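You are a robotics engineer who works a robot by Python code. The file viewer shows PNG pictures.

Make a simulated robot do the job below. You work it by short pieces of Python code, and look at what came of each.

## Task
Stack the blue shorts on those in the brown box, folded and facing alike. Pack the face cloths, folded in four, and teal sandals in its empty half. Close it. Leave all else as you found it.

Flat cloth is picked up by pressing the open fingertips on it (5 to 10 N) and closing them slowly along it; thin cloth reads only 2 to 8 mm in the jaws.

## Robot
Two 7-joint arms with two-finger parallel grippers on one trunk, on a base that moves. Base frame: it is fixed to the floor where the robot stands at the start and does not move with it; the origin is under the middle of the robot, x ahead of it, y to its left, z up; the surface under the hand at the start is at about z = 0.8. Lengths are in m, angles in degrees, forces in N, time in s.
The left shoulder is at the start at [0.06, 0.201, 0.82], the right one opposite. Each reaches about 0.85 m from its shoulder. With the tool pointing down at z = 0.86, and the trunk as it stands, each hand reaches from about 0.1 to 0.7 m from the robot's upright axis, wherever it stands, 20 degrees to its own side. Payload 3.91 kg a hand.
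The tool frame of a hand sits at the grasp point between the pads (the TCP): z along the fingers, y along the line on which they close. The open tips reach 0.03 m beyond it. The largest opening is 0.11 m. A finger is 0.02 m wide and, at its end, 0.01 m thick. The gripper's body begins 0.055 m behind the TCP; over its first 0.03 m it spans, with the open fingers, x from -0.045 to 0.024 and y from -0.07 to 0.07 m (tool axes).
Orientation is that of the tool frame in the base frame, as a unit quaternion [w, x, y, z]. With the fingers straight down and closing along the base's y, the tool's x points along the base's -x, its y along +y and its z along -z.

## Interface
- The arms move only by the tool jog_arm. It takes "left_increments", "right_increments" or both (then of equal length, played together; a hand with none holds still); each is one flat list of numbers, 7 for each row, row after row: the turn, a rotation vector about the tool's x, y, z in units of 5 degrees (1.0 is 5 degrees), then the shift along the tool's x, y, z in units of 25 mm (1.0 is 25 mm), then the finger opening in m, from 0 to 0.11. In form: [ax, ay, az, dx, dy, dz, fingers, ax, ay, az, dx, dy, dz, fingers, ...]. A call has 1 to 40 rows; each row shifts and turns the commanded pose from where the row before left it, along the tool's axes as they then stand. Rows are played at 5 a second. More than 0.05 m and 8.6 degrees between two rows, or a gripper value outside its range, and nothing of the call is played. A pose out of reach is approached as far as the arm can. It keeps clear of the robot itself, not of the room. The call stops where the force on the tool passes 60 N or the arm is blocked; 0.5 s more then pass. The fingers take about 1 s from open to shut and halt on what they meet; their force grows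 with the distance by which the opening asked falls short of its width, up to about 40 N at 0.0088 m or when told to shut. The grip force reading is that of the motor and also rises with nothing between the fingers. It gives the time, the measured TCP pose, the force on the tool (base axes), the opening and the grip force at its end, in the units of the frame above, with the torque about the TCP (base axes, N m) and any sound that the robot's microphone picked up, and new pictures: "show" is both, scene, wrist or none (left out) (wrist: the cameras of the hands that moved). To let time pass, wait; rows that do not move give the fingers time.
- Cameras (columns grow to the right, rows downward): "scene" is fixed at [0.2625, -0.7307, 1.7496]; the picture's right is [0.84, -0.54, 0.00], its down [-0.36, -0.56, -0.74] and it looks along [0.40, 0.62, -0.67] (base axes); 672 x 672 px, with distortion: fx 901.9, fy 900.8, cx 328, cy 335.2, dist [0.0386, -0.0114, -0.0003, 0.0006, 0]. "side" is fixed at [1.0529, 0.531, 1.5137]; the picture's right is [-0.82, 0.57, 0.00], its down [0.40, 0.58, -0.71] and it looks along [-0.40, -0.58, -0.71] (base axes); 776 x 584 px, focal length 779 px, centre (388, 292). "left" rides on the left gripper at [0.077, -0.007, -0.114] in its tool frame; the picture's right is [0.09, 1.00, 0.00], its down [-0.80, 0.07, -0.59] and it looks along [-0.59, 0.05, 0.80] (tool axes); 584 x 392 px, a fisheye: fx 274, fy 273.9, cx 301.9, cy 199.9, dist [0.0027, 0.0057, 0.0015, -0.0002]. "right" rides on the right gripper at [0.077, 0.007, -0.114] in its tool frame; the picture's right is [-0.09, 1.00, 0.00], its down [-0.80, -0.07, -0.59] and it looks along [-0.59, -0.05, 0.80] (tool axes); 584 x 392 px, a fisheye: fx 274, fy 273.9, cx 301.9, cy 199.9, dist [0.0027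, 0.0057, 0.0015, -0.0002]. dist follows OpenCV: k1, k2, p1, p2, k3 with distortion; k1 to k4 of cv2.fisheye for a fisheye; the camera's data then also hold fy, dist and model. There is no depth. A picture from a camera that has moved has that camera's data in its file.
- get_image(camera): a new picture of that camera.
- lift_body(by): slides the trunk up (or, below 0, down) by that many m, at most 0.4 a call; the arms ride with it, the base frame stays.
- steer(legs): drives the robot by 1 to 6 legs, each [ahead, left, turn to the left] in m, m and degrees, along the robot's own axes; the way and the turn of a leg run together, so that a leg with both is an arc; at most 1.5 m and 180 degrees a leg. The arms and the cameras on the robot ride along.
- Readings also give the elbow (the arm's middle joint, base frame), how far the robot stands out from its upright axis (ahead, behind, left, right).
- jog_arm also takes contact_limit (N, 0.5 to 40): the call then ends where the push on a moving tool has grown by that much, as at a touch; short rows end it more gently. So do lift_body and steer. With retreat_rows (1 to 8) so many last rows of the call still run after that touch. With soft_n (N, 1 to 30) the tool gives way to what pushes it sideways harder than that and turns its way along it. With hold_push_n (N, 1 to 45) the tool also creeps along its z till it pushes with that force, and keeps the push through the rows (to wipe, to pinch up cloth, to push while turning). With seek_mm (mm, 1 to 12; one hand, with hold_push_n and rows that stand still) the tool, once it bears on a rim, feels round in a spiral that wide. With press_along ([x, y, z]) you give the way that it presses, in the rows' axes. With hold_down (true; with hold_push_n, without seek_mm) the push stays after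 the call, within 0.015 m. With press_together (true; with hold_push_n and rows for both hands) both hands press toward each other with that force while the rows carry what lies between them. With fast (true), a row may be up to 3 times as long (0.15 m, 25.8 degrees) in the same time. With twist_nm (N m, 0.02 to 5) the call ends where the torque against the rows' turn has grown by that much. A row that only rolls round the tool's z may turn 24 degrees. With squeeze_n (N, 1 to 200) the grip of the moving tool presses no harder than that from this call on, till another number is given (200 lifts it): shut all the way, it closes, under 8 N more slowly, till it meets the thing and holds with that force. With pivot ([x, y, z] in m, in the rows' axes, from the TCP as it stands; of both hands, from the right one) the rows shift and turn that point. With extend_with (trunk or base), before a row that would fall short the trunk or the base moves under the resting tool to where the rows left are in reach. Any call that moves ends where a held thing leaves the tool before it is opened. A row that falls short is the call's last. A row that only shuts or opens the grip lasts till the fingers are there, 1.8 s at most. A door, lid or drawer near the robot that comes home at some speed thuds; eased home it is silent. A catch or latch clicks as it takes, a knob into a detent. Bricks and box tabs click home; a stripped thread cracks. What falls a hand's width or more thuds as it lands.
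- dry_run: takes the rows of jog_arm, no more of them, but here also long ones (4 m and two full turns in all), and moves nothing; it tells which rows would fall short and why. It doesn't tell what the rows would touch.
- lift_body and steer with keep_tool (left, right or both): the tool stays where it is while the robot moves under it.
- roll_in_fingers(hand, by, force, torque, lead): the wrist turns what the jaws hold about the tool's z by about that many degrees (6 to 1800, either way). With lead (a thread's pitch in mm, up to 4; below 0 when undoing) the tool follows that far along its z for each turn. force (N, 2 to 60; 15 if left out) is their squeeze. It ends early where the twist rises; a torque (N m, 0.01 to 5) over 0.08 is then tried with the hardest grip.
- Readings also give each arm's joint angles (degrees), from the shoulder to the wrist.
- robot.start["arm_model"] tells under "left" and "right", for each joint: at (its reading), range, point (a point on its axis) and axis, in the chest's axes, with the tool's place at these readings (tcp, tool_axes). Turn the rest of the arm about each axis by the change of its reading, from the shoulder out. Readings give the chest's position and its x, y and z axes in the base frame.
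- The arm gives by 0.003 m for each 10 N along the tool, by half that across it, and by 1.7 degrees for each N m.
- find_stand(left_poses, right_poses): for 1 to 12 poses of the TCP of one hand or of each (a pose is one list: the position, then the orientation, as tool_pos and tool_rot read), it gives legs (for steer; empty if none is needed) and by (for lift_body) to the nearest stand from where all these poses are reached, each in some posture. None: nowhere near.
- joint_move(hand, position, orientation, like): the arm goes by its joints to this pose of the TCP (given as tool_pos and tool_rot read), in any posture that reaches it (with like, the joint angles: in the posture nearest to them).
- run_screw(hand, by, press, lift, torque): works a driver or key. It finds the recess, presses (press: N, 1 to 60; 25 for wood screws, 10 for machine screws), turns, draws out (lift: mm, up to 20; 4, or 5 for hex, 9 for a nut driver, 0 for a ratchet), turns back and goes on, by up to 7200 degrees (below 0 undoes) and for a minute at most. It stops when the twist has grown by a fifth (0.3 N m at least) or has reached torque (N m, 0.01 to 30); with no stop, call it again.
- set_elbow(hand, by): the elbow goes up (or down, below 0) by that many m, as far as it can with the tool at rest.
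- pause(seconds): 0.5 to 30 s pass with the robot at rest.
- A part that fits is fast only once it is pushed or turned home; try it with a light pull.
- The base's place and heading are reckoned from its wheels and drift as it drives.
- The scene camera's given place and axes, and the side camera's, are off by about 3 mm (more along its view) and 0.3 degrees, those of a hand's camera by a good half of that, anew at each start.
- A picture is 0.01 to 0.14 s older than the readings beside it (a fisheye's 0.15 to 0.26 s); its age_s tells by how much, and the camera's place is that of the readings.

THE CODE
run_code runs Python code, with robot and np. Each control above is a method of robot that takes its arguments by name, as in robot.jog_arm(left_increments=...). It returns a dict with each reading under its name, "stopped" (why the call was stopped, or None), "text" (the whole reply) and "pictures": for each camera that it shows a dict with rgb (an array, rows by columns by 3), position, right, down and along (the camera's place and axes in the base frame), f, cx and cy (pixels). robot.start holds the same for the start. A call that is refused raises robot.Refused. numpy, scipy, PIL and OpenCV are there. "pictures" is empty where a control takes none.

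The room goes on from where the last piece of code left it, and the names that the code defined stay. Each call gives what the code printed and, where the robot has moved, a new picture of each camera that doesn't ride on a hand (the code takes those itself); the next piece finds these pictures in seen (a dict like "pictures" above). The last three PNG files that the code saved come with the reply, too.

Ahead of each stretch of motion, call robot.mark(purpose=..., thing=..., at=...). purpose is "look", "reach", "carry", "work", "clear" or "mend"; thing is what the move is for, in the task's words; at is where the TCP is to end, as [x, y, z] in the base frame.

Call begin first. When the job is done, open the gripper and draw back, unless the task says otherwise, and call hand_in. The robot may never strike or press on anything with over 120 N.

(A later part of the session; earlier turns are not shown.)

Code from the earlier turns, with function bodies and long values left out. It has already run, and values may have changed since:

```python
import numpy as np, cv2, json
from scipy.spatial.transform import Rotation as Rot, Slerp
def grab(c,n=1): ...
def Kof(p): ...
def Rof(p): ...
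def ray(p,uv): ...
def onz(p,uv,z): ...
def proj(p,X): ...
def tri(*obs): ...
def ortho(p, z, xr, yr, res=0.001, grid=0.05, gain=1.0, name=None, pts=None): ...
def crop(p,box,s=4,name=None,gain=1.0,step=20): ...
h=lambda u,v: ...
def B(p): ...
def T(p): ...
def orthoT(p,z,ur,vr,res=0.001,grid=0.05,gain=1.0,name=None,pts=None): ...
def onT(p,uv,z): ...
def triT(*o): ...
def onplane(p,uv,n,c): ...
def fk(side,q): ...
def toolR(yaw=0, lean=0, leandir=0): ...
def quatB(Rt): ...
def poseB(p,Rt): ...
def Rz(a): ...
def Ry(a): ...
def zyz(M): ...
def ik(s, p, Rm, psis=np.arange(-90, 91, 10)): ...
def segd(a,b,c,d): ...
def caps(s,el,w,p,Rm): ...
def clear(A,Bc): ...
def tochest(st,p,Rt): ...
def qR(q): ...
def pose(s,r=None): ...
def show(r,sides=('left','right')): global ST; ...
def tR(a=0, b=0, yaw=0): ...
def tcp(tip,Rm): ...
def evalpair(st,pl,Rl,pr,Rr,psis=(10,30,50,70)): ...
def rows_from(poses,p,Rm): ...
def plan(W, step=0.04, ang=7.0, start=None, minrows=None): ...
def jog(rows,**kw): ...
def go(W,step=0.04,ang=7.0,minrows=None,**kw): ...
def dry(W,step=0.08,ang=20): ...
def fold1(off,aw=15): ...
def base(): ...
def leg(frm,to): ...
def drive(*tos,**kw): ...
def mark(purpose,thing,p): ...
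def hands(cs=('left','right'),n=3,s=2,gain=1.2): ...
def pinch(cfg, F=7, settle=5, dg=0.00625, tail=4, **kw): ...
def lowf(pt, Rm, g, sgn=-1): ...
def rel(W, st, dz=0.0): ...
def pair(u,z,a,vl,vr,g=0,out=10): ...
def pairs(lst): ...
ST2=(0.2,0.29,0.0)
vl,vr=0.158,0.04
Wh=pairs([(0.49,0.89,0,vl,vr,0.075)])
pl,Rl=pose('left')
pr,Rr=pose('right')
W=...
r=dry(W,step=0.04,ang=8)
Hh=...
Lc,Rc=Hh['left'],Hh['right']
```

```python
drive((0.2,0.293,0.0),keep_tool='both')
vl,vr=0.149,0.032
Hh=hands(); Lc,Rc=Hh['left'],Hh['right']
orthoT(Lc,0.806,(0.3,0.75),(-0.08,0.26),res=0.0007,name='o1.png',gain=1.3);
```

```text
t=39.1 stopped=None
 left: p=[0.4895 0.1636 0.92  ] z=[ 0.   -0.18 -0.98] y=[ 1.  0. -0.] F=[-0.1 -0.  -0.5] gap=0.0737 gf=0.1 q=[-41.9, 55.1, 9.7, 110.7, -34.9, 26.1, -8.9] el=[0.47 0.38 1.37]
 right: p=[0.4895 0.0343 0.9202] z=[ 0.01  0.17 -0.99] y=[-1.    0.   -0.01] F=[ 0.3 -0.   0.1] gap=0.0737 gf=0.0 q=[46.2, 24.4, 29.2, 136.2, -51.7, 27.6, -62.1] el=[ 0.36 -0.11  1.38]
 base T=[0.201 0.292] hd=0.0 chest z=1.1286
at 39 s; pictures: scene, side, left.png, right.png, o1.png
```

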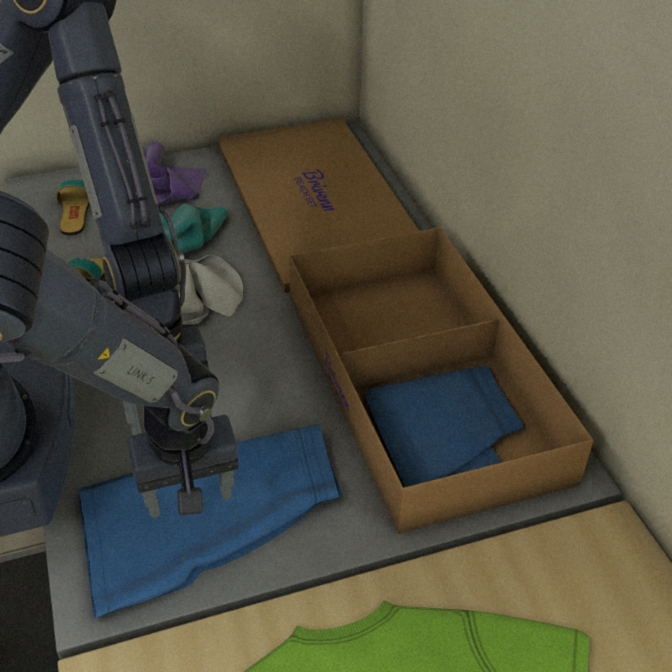

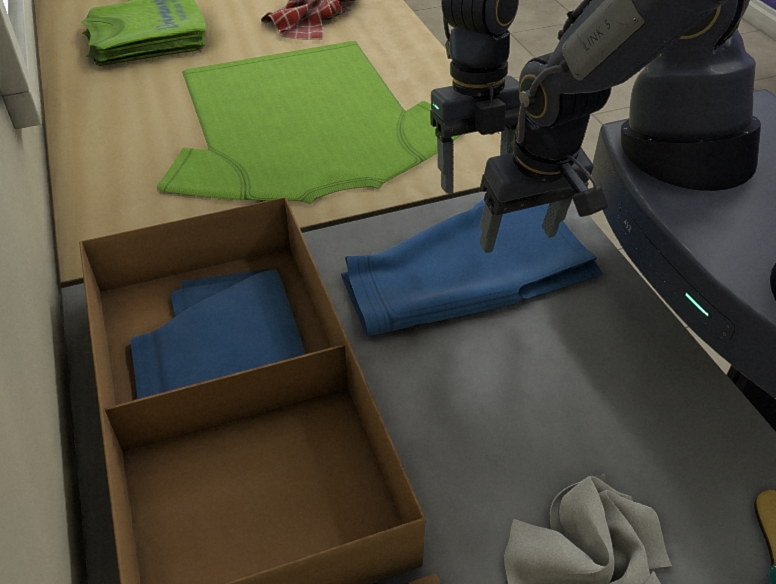

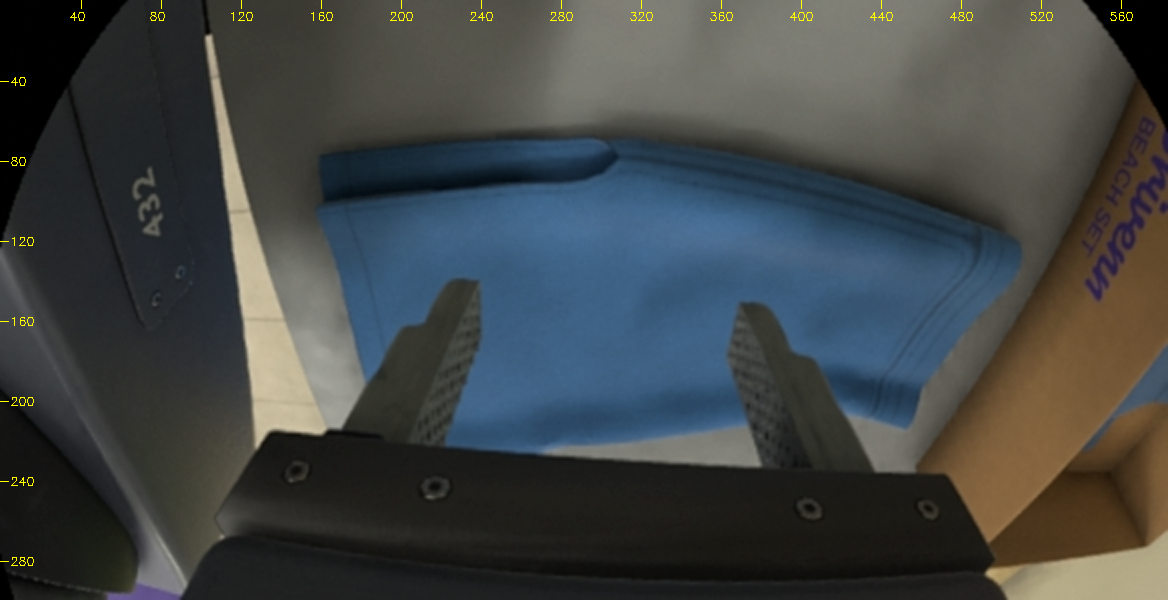

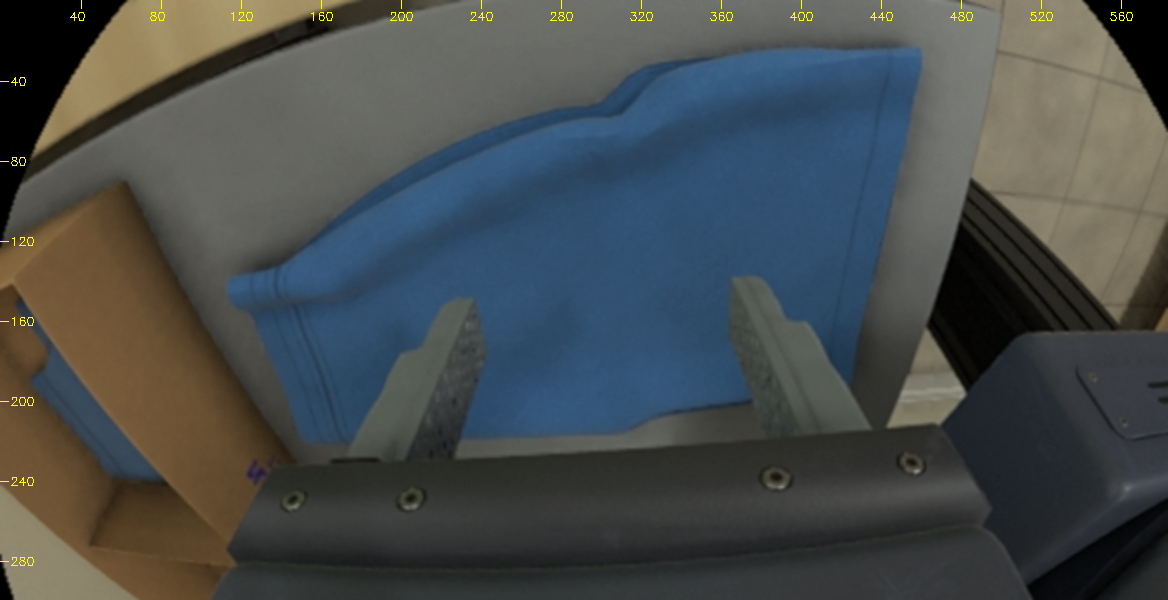

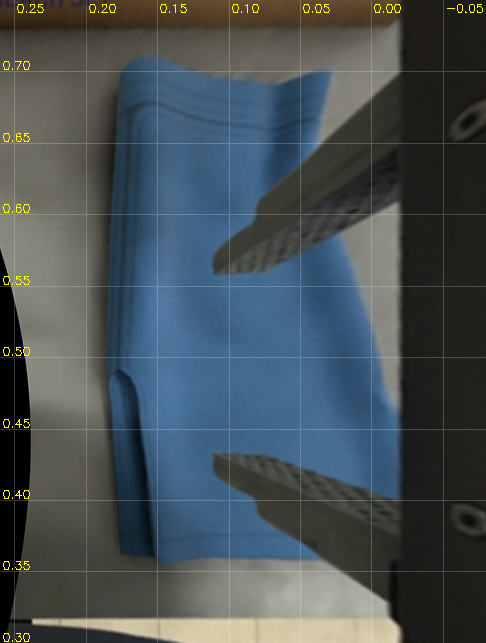

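```python
W=pairs([(0.492,0.816,0,vl,vr,0.075,8)])
r=dry(W,step=0.02)
if 'every row' in r['text']:
    go(W,step=0.02)
    pinch({'left':(0,0,0),'right':(0,0,0)},F=8,settle=6,dg=0.007,squeeze_n=22)
    Hh=hands()
```

```text
4 rows: every row is in reach
t=40.4 stopped=None
 left: p=[0.4917 0.1532 0.846 ] z=[ 0.   -0.14 -0.99] y=[1. 0. 0.] F=[ 0.2 -0.3  0.2] gap=0.0737 gf=0.1 q=[-45.5, 67.6, 3.8, 105.6, -37.7, 19.4, -5.9] el=[0.48 0.33 1.33]
 right: p=[0.4911 0.0279 0.8459] z=[-0.    0.14 -0.99] y=[-1.  0.  0.] F=[-0.3 -0.1 -0.1] gap=0.0737 gf=0.0 q=[33.1, 38.8, 8.5, 133.2, -80.8, 16.3, -36.9] el=[ 0.44 -0.11  1.34]
 base T=[0.2   0.292] hd=0.0 chest z=1.1287
left joints allow a turn about the tool's z of: [190.0, -270.0] |right joints allow a turn about the tool's z of: [360.0, -130.0]
t=46.7 stopped=None
 left: p=[0.4917 0.1505 0.8354] z=[ 0.   -0.15 -0.99] y=[1. 0. 0.] F=[-0.9  0.6  8.4] gap=0.0073 gf=23.7 q=[-45.8, 69.4, 3.0, 104.7, -37.9, 17.8, -5.6] el=[0.48 0.32 1.32]
 right: p=[0.492  0.0303 0.8359] z=[ 0.01  0.14 -0.99] y=[-1.    0.   -0.01] F=[ 1.2 -0.4  9.6] gap=0.01 gf=20.8 q=[31.4, 41.0, 5.9, 132.6, -87.1, 14.2, -30.9] el=[ 0.45 -0.11  1.33]
 base T=[0.2   0.292] hd=0.0 chest z=1.1288
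left joints allow a turn about the tool's z of: [190.0, -270.0] |right joints allow a turn about the tool's z of: [360.0, -140.0]
at 47 s; pictures: scene, side, left.png, right.png
```

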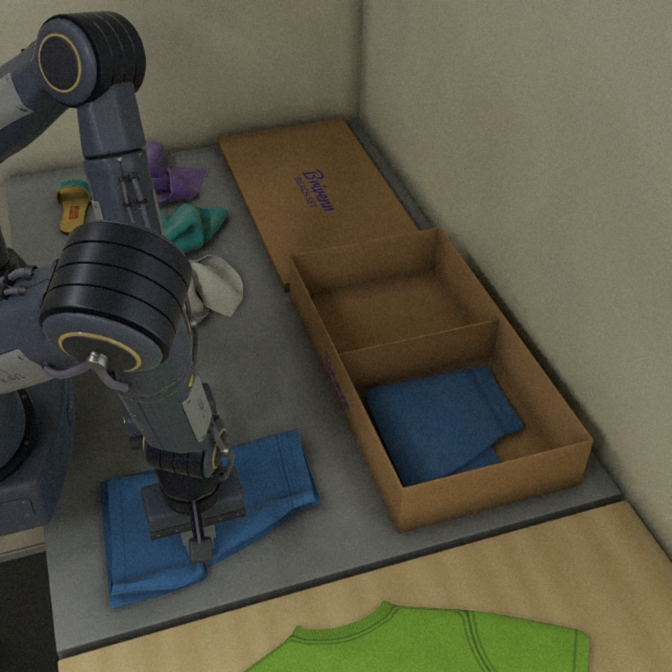

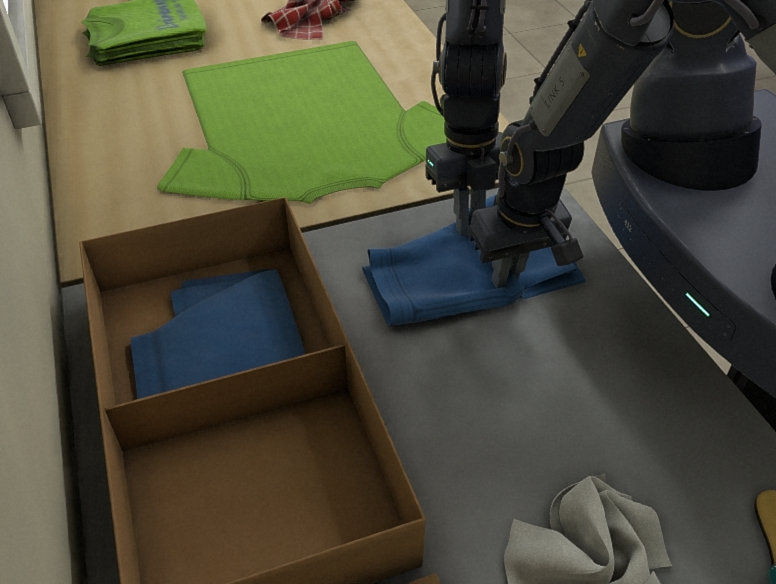

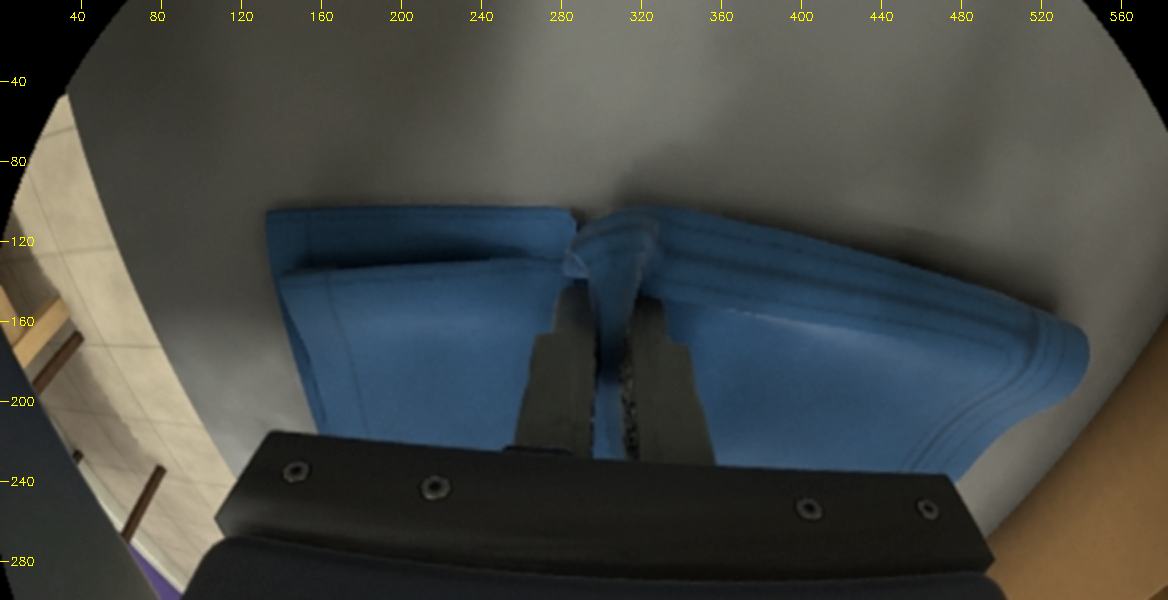

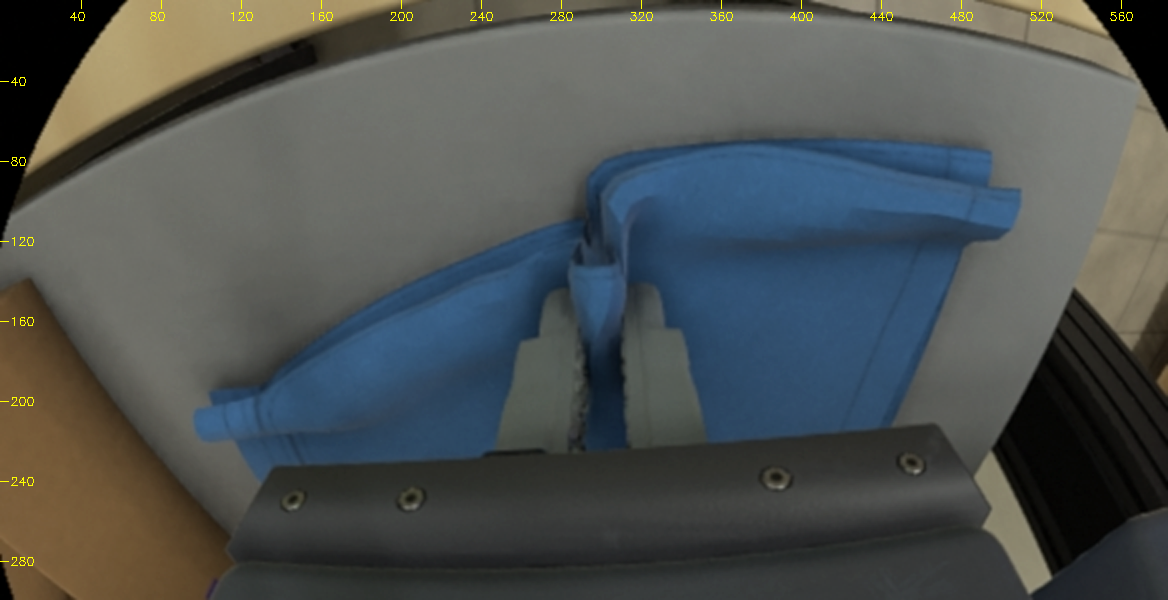

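```python
W=pairs([(0.492,0.86,0,vl,vr,0,8),(0.505,0.97,3,vl+0.003,vr+0.003,0,8),(0.6,1.07,12,vl+0.015,vr+0.015,0,8)])
r=dry(W,step=0.03)
if 'every row' in r['text']:
    mark('carry','blue shorts',(0.80,0.05,0.87))
    go(W,step=[0.02,0.028,0.03])
    D=grab('side',3); Sx=grab('scene',3); Hh=hands()
```

```text
10 rows: every row is in reach
t=49.7 stopped=None
 left: p=[0.5944 0.1664 1.0963] z=[ 0.2  -0.13 -0.97] y=[ 0.98 -0.    0.2 ] F=[ 0.1 -2.4 -0.6] gap=0.007 gf=23.0 q=[-39.6, 39.8, 13.6, 92.6, -31.6, 54.8, -22.9] el=[0.42 0.45 1.42]
 right: p=[0.5951 0.0437 1.0958] z=[ 0.2   0.14 -0.97] y=[-0.98 -0.   -0.2 ] F=[-0.6  2.1 -0.6] gap=0.0084 gf=21.0 q=[43.7, 5.5, 43.9, 115.9, -20.2, 50.1, -81.6] el=[ 0.28 -0.05  1.44]
 base T=[0.2   0.292] hd=0.0 chest z=1.1286
left joints allow a turn about the tool's z of: [170.0, -260.0] |right joints allow a turn about the tool's z of: [250.0, -130.0]
at 51 s; pictures: scene, side, left.png, right.png
```

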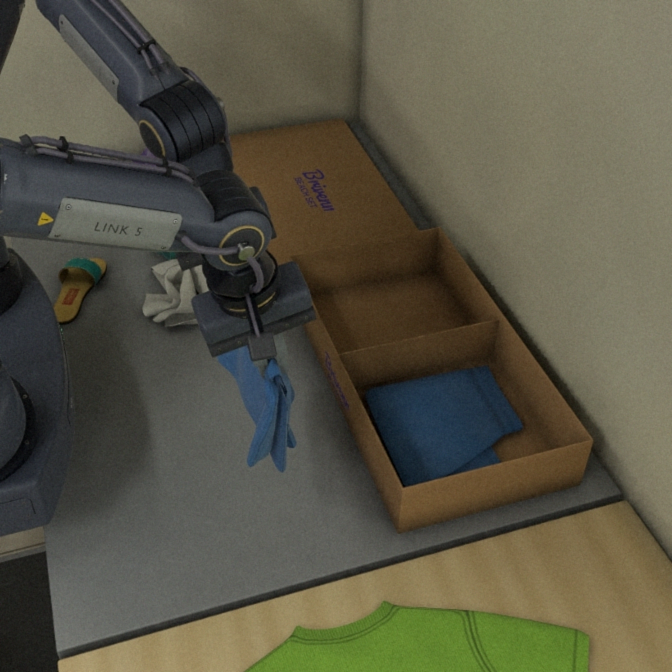

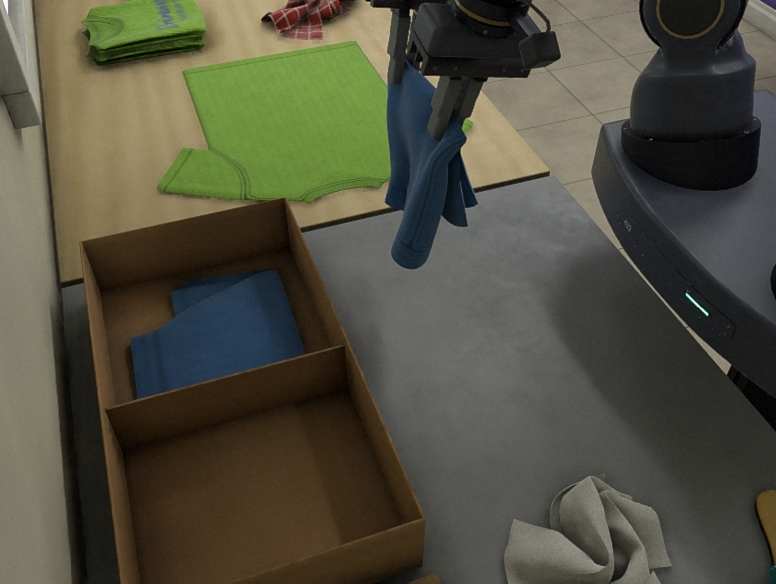

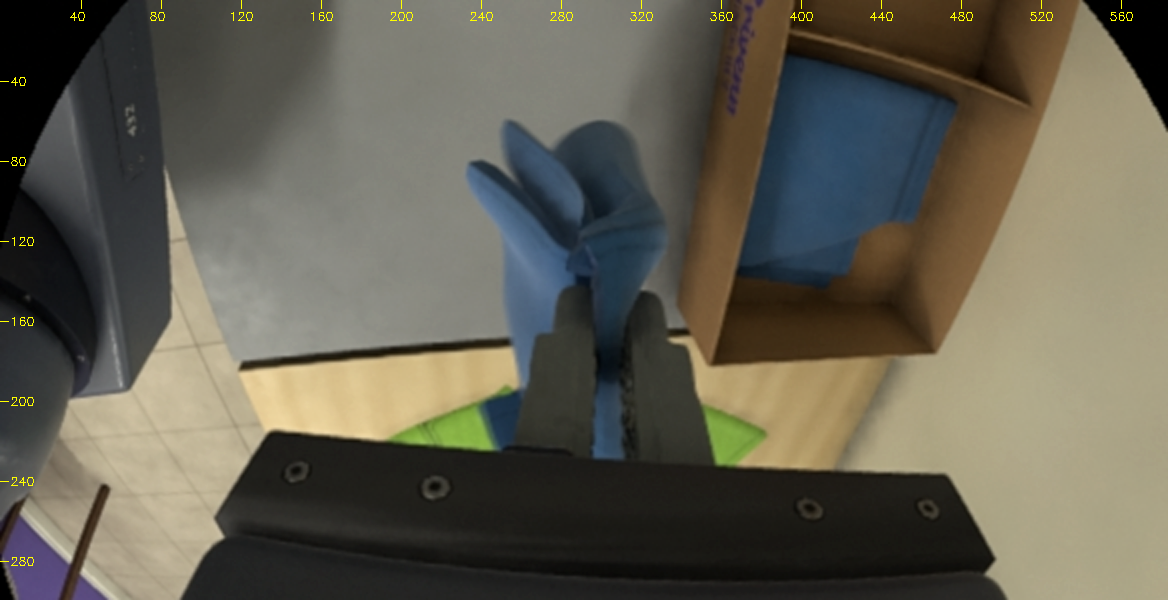

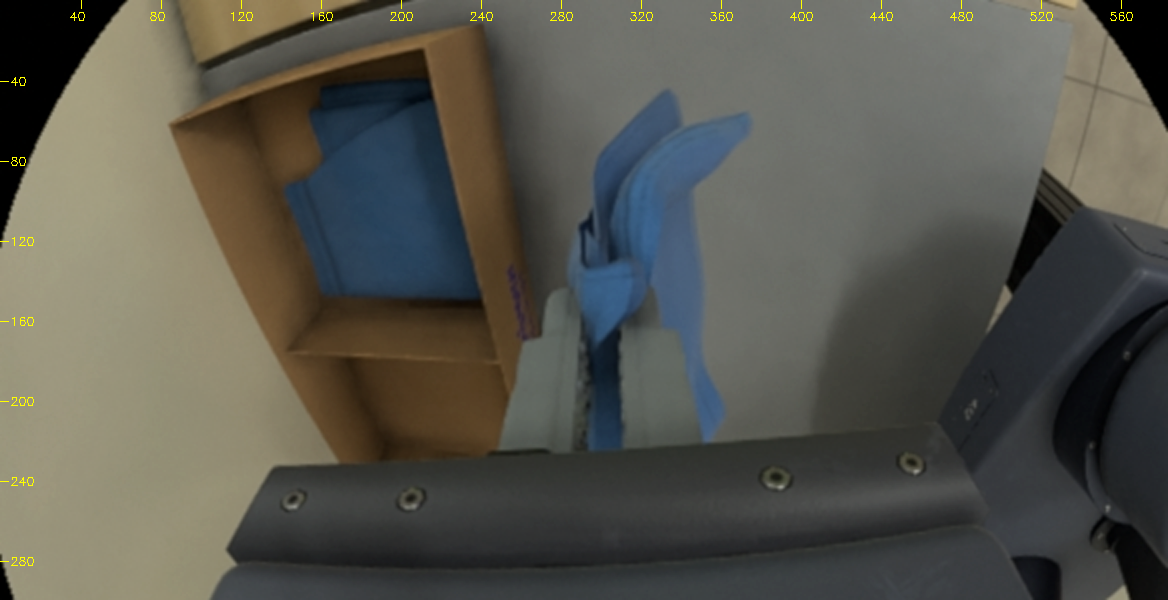

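```python
Lc,Rc=Hh['left'],Hh['right']
print('near right',triT((Lc,(356,182)),(Rc,(212,24))),onT(Lc,(356,182),0.889),onT(Rc,(212,24),0.889))
print('far right',triT((Lc,(467,176)),(Rc,(85,62))),onT(Lc,(467,176),0.889),onT(Rc,(85,62),0.889))
print('div far',triT((Lc,(514,52)),(Rc,(143,176))),'div near',triT((Lc,(394,15)),(Rc,(249,181))))
print('ref waist L',triT((Lc,(477,51)),(Rc,(160,148))),'ref waist R',triT((Lc,(458,110)),(Rc,(142,93))))
print('ref hem',triT((Lc,(424,136)),(Rc,(153,56))),triT((Lc,(414,143)),(Rc,(160,44))))
print('hem corners R',triT((Rc,(334,45)),(Sx,(283,471))),triT((Rc,(373,59)),(Sx,(250,466))))
print('hem corners L',triT((Lc,(253,61)),(D,(466,226))),triT((Lc,(235,83)),(D,(476,205))),'waist',triT((Lc,(303,61)),(D,(412,268))))
```

```text
near right (array([ 0.7387, -0.0189,  0.8875]), [0.0016, 0.0016]) [ 0.7397 -0.0182  0.889 ] [ 0.7361 -0.0192  0.889 ]
far right (array([ 0.9956, -0.0201,  0.8852]), [0.001, 0.001]) [ 0.9921 -0.0174  0.889 ] [ 0.9888 -0.0205  0.889 ]
div far (array([0.9958, 0.243 , 0.8702]), [0.0007, 0.0007]) div near (array([0.746 , 0.2406, 0.8734]), [0.0002, 0.0002])
ref waist L (array([0.9729, 0.2148, 0.8084]), [0.0026, 0.0026]) ref waist R (array([0.9736, 0.0873, 0.8043]), [0.0031, 0.0031])
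ref hem (array([0.9134, 0.0201, 0.8038]), [0.0007, 0.0007]) (array([0.8935, 0.0024, 0.8026]), [0.0024, 0.0024])
hem corners R (array([0.595 , 0.0064, 0.9447]), [0.0031, 0.0031]) (array([0.56  , 0.0147, 0.9583]), [0.0022, 0.0022])
hem corners L (array([0.5775, 0.1908, 0.9601]), [0.0022, 0.0022]) (array([0.5613, 0.1769, 0.975 ]), [0.0012, 0.0012]) waist (array([0.634 , 0.1745, 0.9004]), [0.0019, 0.0019])
at 51 s; pictures: none, as the robot has not moved
```

```python
vl,vr=0.175,0.059
show(robot.pause(seconds=0.5)) if False else None
W=pairs([(0.72,1.085,25,vl-0.004,vr-0.004,0,8),(0.86,1.065,44,vl,vr,0,8),(0.905,1.0,52,vl,vr,0,8)])
Wall=pairs([(0.72,1.085,25,vl-0.004,vr-0.004,0,8),(0.86,1.065,44,vl,vr,0,8),(0.905,1.0,52,vl,vr,0,8),(0.88,0.92,50,vl,vr,0,8),(0.84,0.875,35,vl,vr,0,8),(0.805,0.835,16,vl,vr,0,8)])
r=dry(Wall,step=0.03,ang=7)
if 'every row' in r['text']:
    mark('carry','blue shorts',Wall['right'][-1][0])
    go(W,step=[0.03,0.028,0.018],ang=6)
    D=grab('side',3); Sx=grab('scene',3); Hh=hands()
```

```text
19 rows: every row is in reach
t=57.7 stopped=None
 left: p=[0.8818 0.1791 1.0191] z=[ 0.78 -0.14 -0.61] y=[ 0.62 -0.    0.79] F=[-0.2 -1.6 -0.1] gap=0.007 gf=22.9 q=[-41.2, 68.1, -20.0, 67.4, -67.5, 16.9, -2.6] el=[0.49 0.34 1.32]
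 right: p=[0.8822 0.0552 1.018 ] z=[ 0.78  0.14 -0.61] y=[-0.62  0.   -0.79] F=[-0.2  2.9 -0.6] gap=0.0081 gf=19.0 q=[-5.1, 44.6, -17.6, 88.8, -63.2, -10.2, -37.9] el=[0.5  0.03 1.36]
 base T=[0.2   0.292] hd=0.0 chest z=1.1288
left joints allow a turn about the tool's z of: [170.0, -270.0] |right joints allow a turn about the tool's z of: [360.0, -170.0]
at 59 s; pictures: scene, side, left.png, right.png
```

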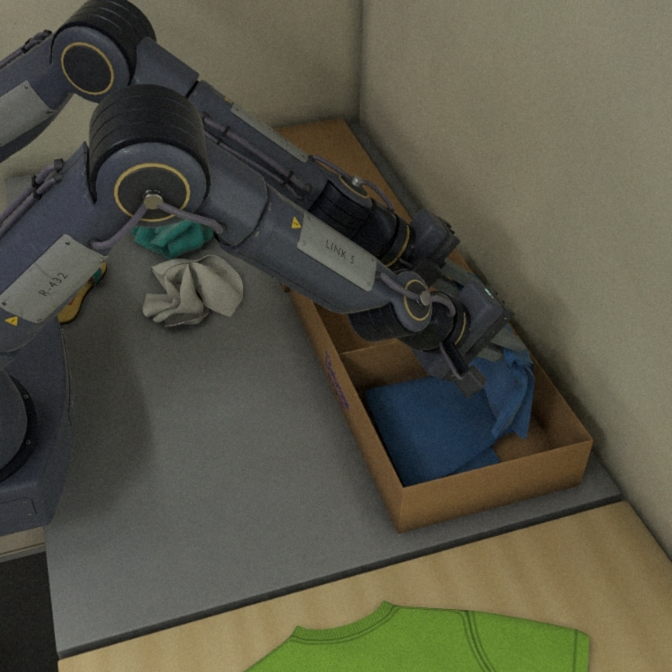

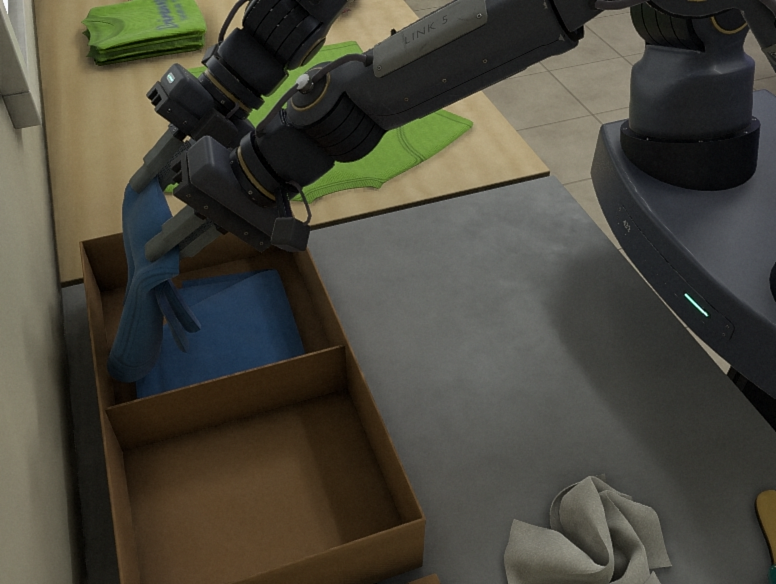

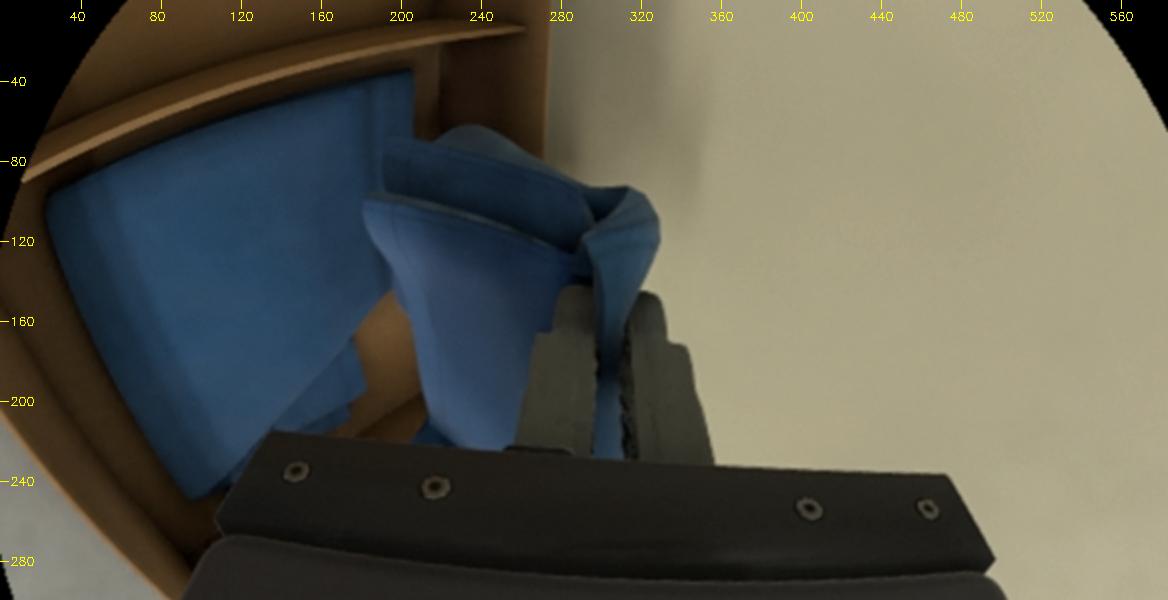

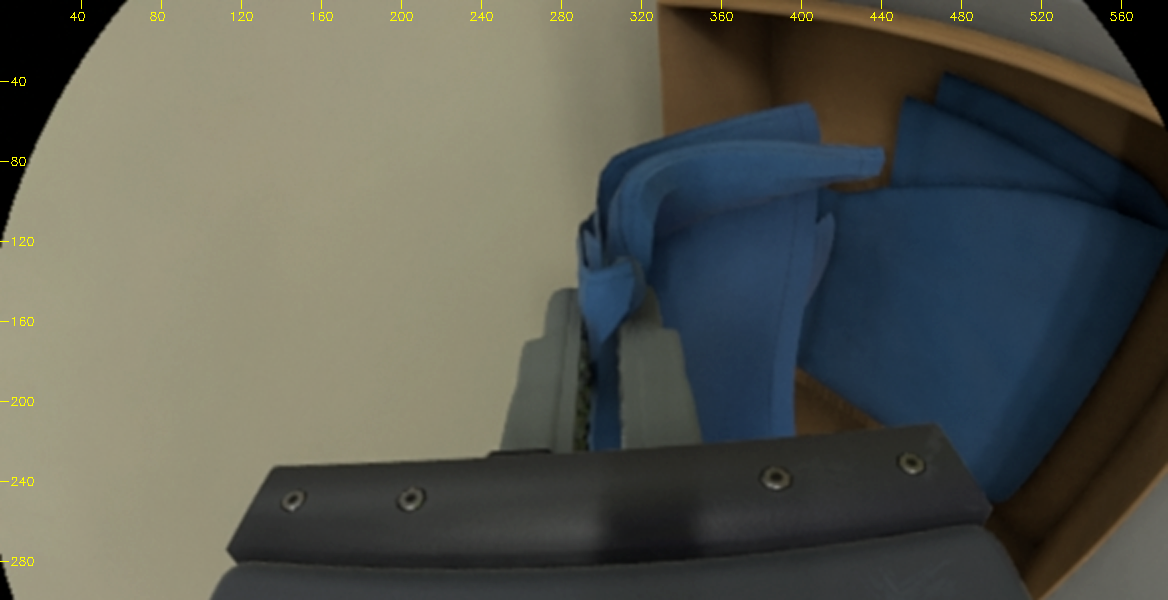

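```python
Lc,Rc=Hh['left'],Hh['right']
print('hem L',triT((Lc,(191,73)),(D,(185,351))),triT((Lc,(182,99)),(D,(200,329))))
print('hem R',triT((Rc,(404,53)),(Sx,(526,436))),triT((Rc,(440,77)),(Sx,(494,434))))
print('waist',triT((Lc,(237,63)),(D,(122,380))))
crop(Sx,(420,300,600,480),s=5,name='a.png',gain=2.0);crop(D,(60,160,300,420),s=4,name='b.png',gain=2.2);
```

```text
hem L (array([0.901 , 0.2045, 0.893 ]), [0.0015, 0.0015]) (array([0.8812, 0.1944, 0.91  ]), [0.0008, 0.0008])
hem R (array([0.9248, 0.0207, 0.8722]), [0.002, 0.002]) (array([0.881 , 0.0261, 0.8872]), [0.0006, 0.0006])
waist (array([0.9729, 0.1896, 0.8591]), [0.0003, 0.0003])
at 59 s; pictures: a.png, b.png
```

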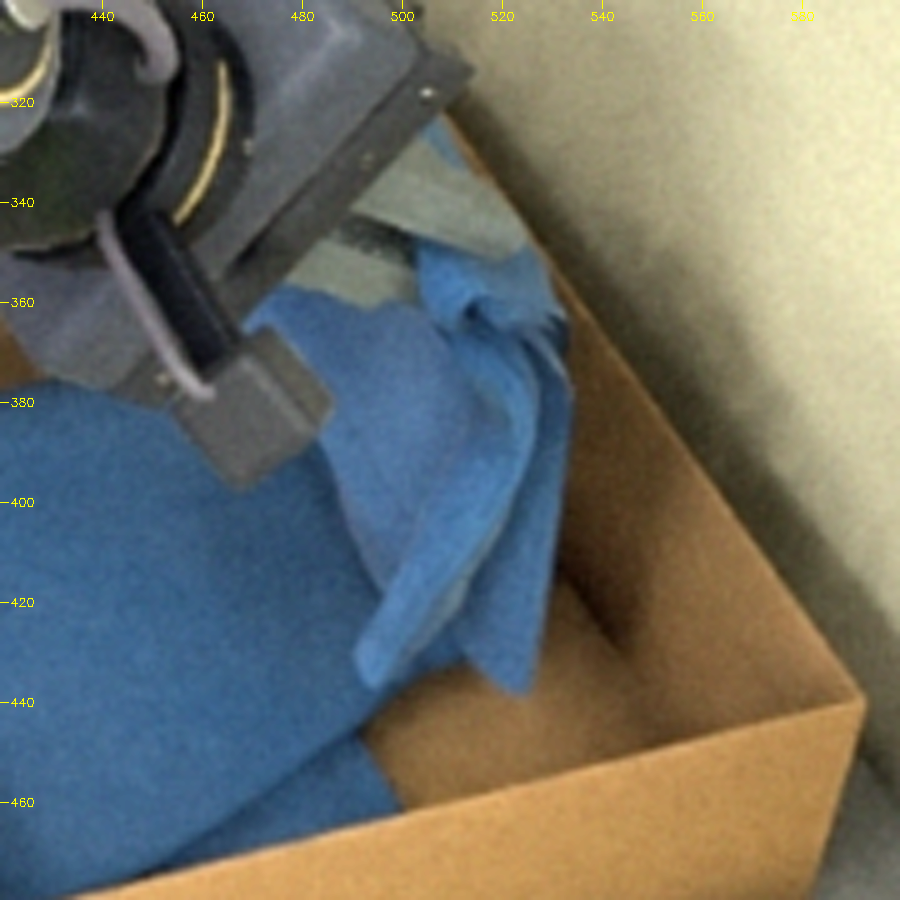

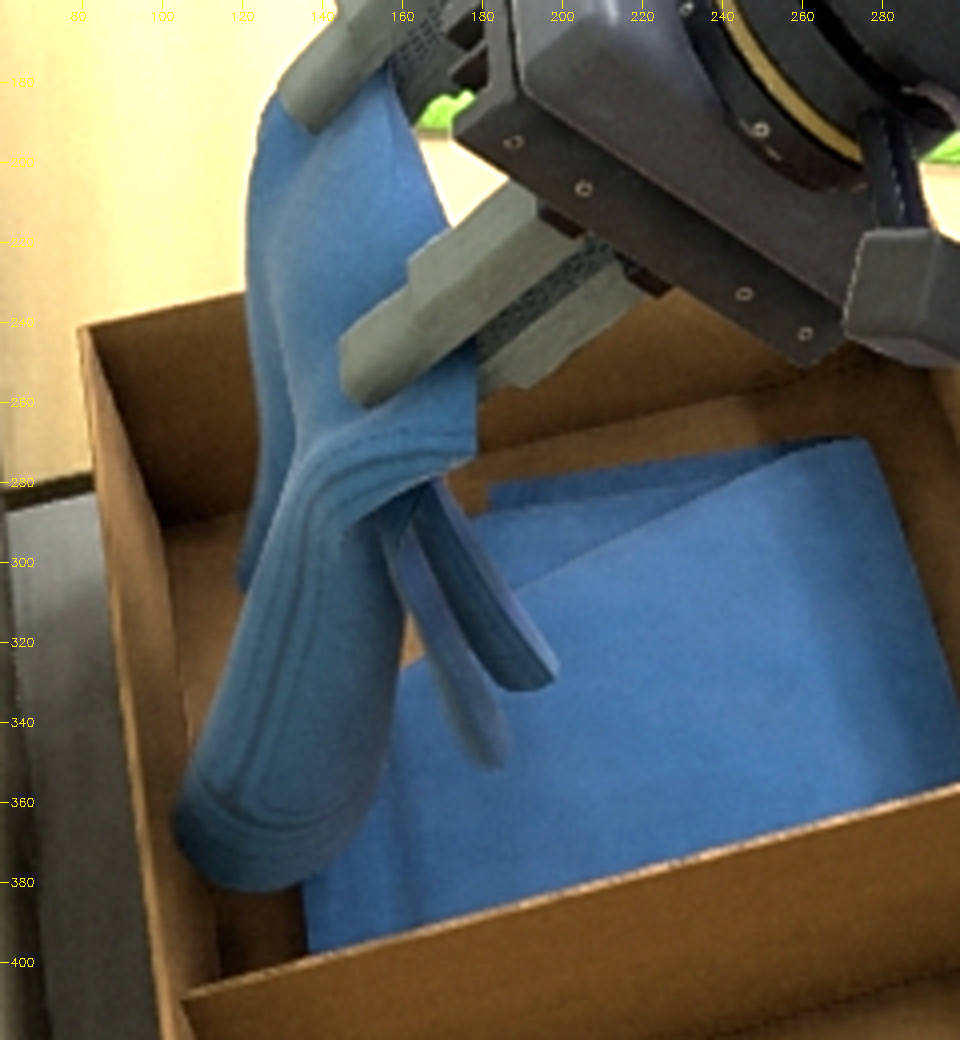

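```python
W=pairs([(0.915,1.045,54,vl,vr,0,8),(0.962,1.055,56,vl,vr,0,8),(0.962,0.99,56,vl,vr,0,8),(0.94,0.902,50,vl,vr,0,8)])
r=dry(W,step=0.02,ang=7)
if 'every row' in r['text']:
    go(W,step=[0.018,0.015,0.016,0.016],ang=6)
    D=grab('side',3); Sx=grab('scene',3); Hh=hands(gain=1.5)
```

```text
13 rows: every row is in reach
t=62.6 stopped=None
 left: p=[0.9182 0.1788 0.9215] z=[ 0.76 -0.14 -0.63] y=[0.64 0.   0.77] F=[-0.4 -1.9  0.8] gap=0.007 gf=22.7 q=[-35.1, 83.1, -21.1, 53.5, -65.7, 14.4, -2.4] el=[0.53 0.32 1.23]
 right: p=[0.9178 0.0547 0.9217] z=[ 0.76  0.14 -0.63] y=[-0.64 -0.   -0.77] F=[ 0.5  3.4 -0.5] gap=0.0078 gf=19.6 q=[-3.1, 61.1, -21.4, 76.9, -57.6, -14.9, -39.1] el=[0.55 0.05 1.29]
 base T=[0.2   0.292] hd=0.0 chest z=1.129
left joints allow a turn about the tool's z of: [170.0, -270.0] |right joints allow a turn about the tool's z of: [360.0, -140.0]
at 63 s; pictures: scene, side, left.png, right.png
```

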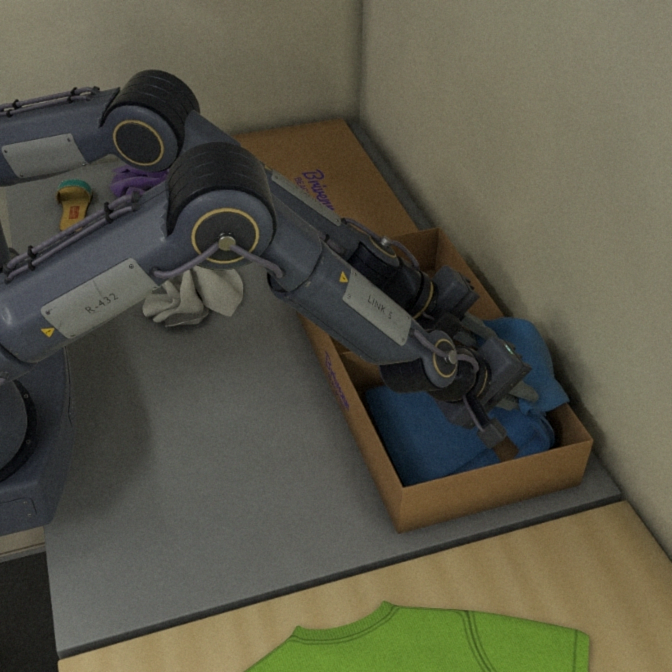

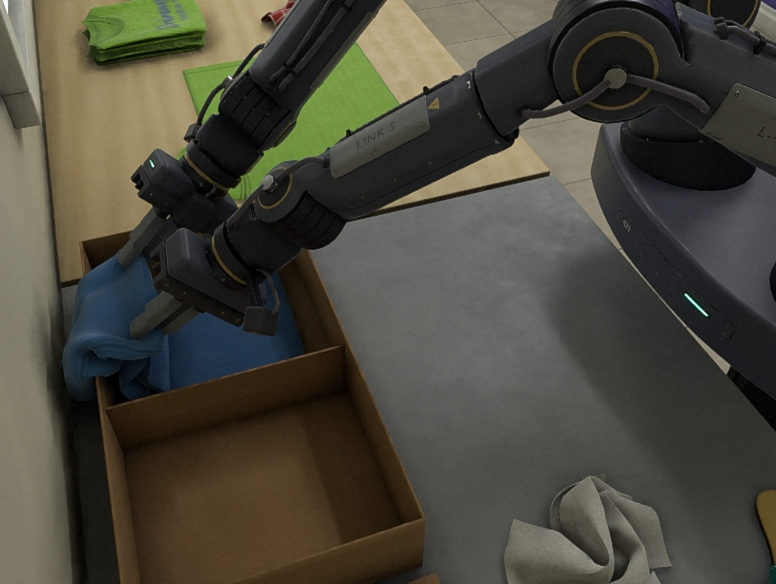

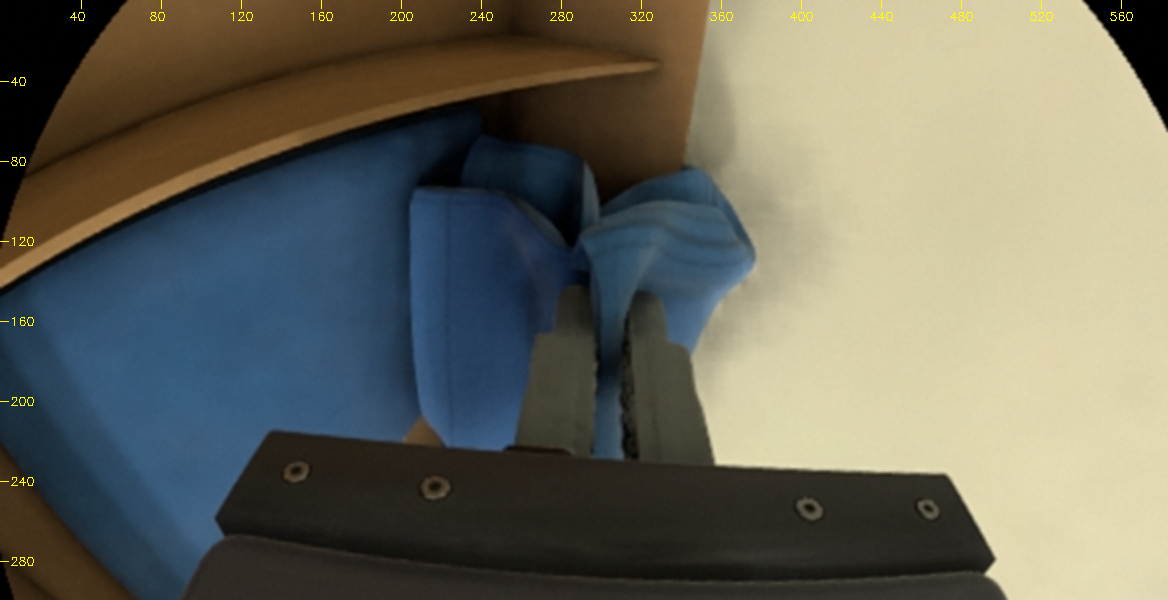

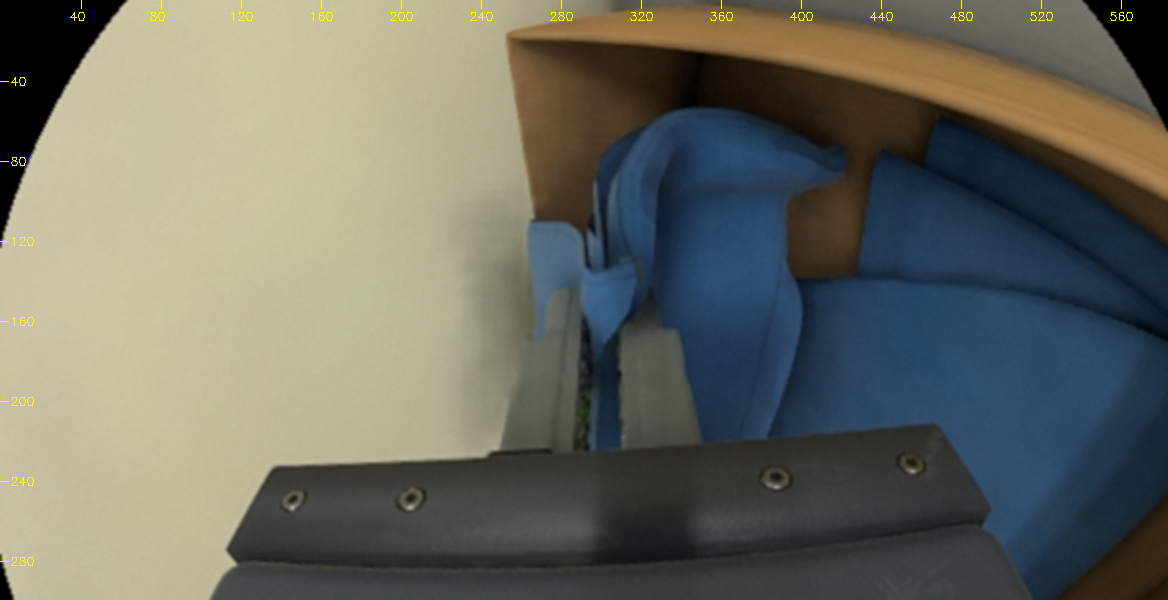

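```python
W=pairs([(0.885,0.902,43,vl,vr,0,8),(0.845,0.887,33,vl,vr,0,8),(0.815,0.862,24,vl,vr,0,8)])
r=dry(W,step=0.02,ang=7)
if 'every row' in r['text']:
    go(W,step=0.014,ang=4)
    D=grab('side',3); Sx=grab('scene',3); Hh=hands(gain=1.5)
```

```text
7 rows: every row is in reach
t=64.9 stopped=None
 left: p=[0.8027 0.1788 0.8894] z=[ 0.41 -0.14 -0.9 ] y=[ 0.91 -0.    0.41] F=[ 0.2 -2.9  0.2] gap=0.0067 gf=22.2 q=[-25.6, 73.7, 5.2, 67.4, -52.8, 31.9, -25.9] el=[0.55 0.39 1.27]
 right: p=[0.8021 0.0546 0.8879] z=[ 0.4   0.14 -0.9 ] y=[-0.91 -0.   -0.41] F=[ 0.4  3.7 -0.2] gap=0.0078 gf=19.0 q=[24.2, 53.8, 22.2, 88.8, -63.5, 24.6, -55.0] el=[ 0.51 -0.08  1.28]
 base T=[0.2   0.292] hd=0.0 chest z=1.129
left joints allow a turn about the tool's z of: [150.0, -260.0] |right joints allow a turn about the tool's z of: [330.0, -120.0]
at 65 s; pictures: scene, side, left.png, right.png
```

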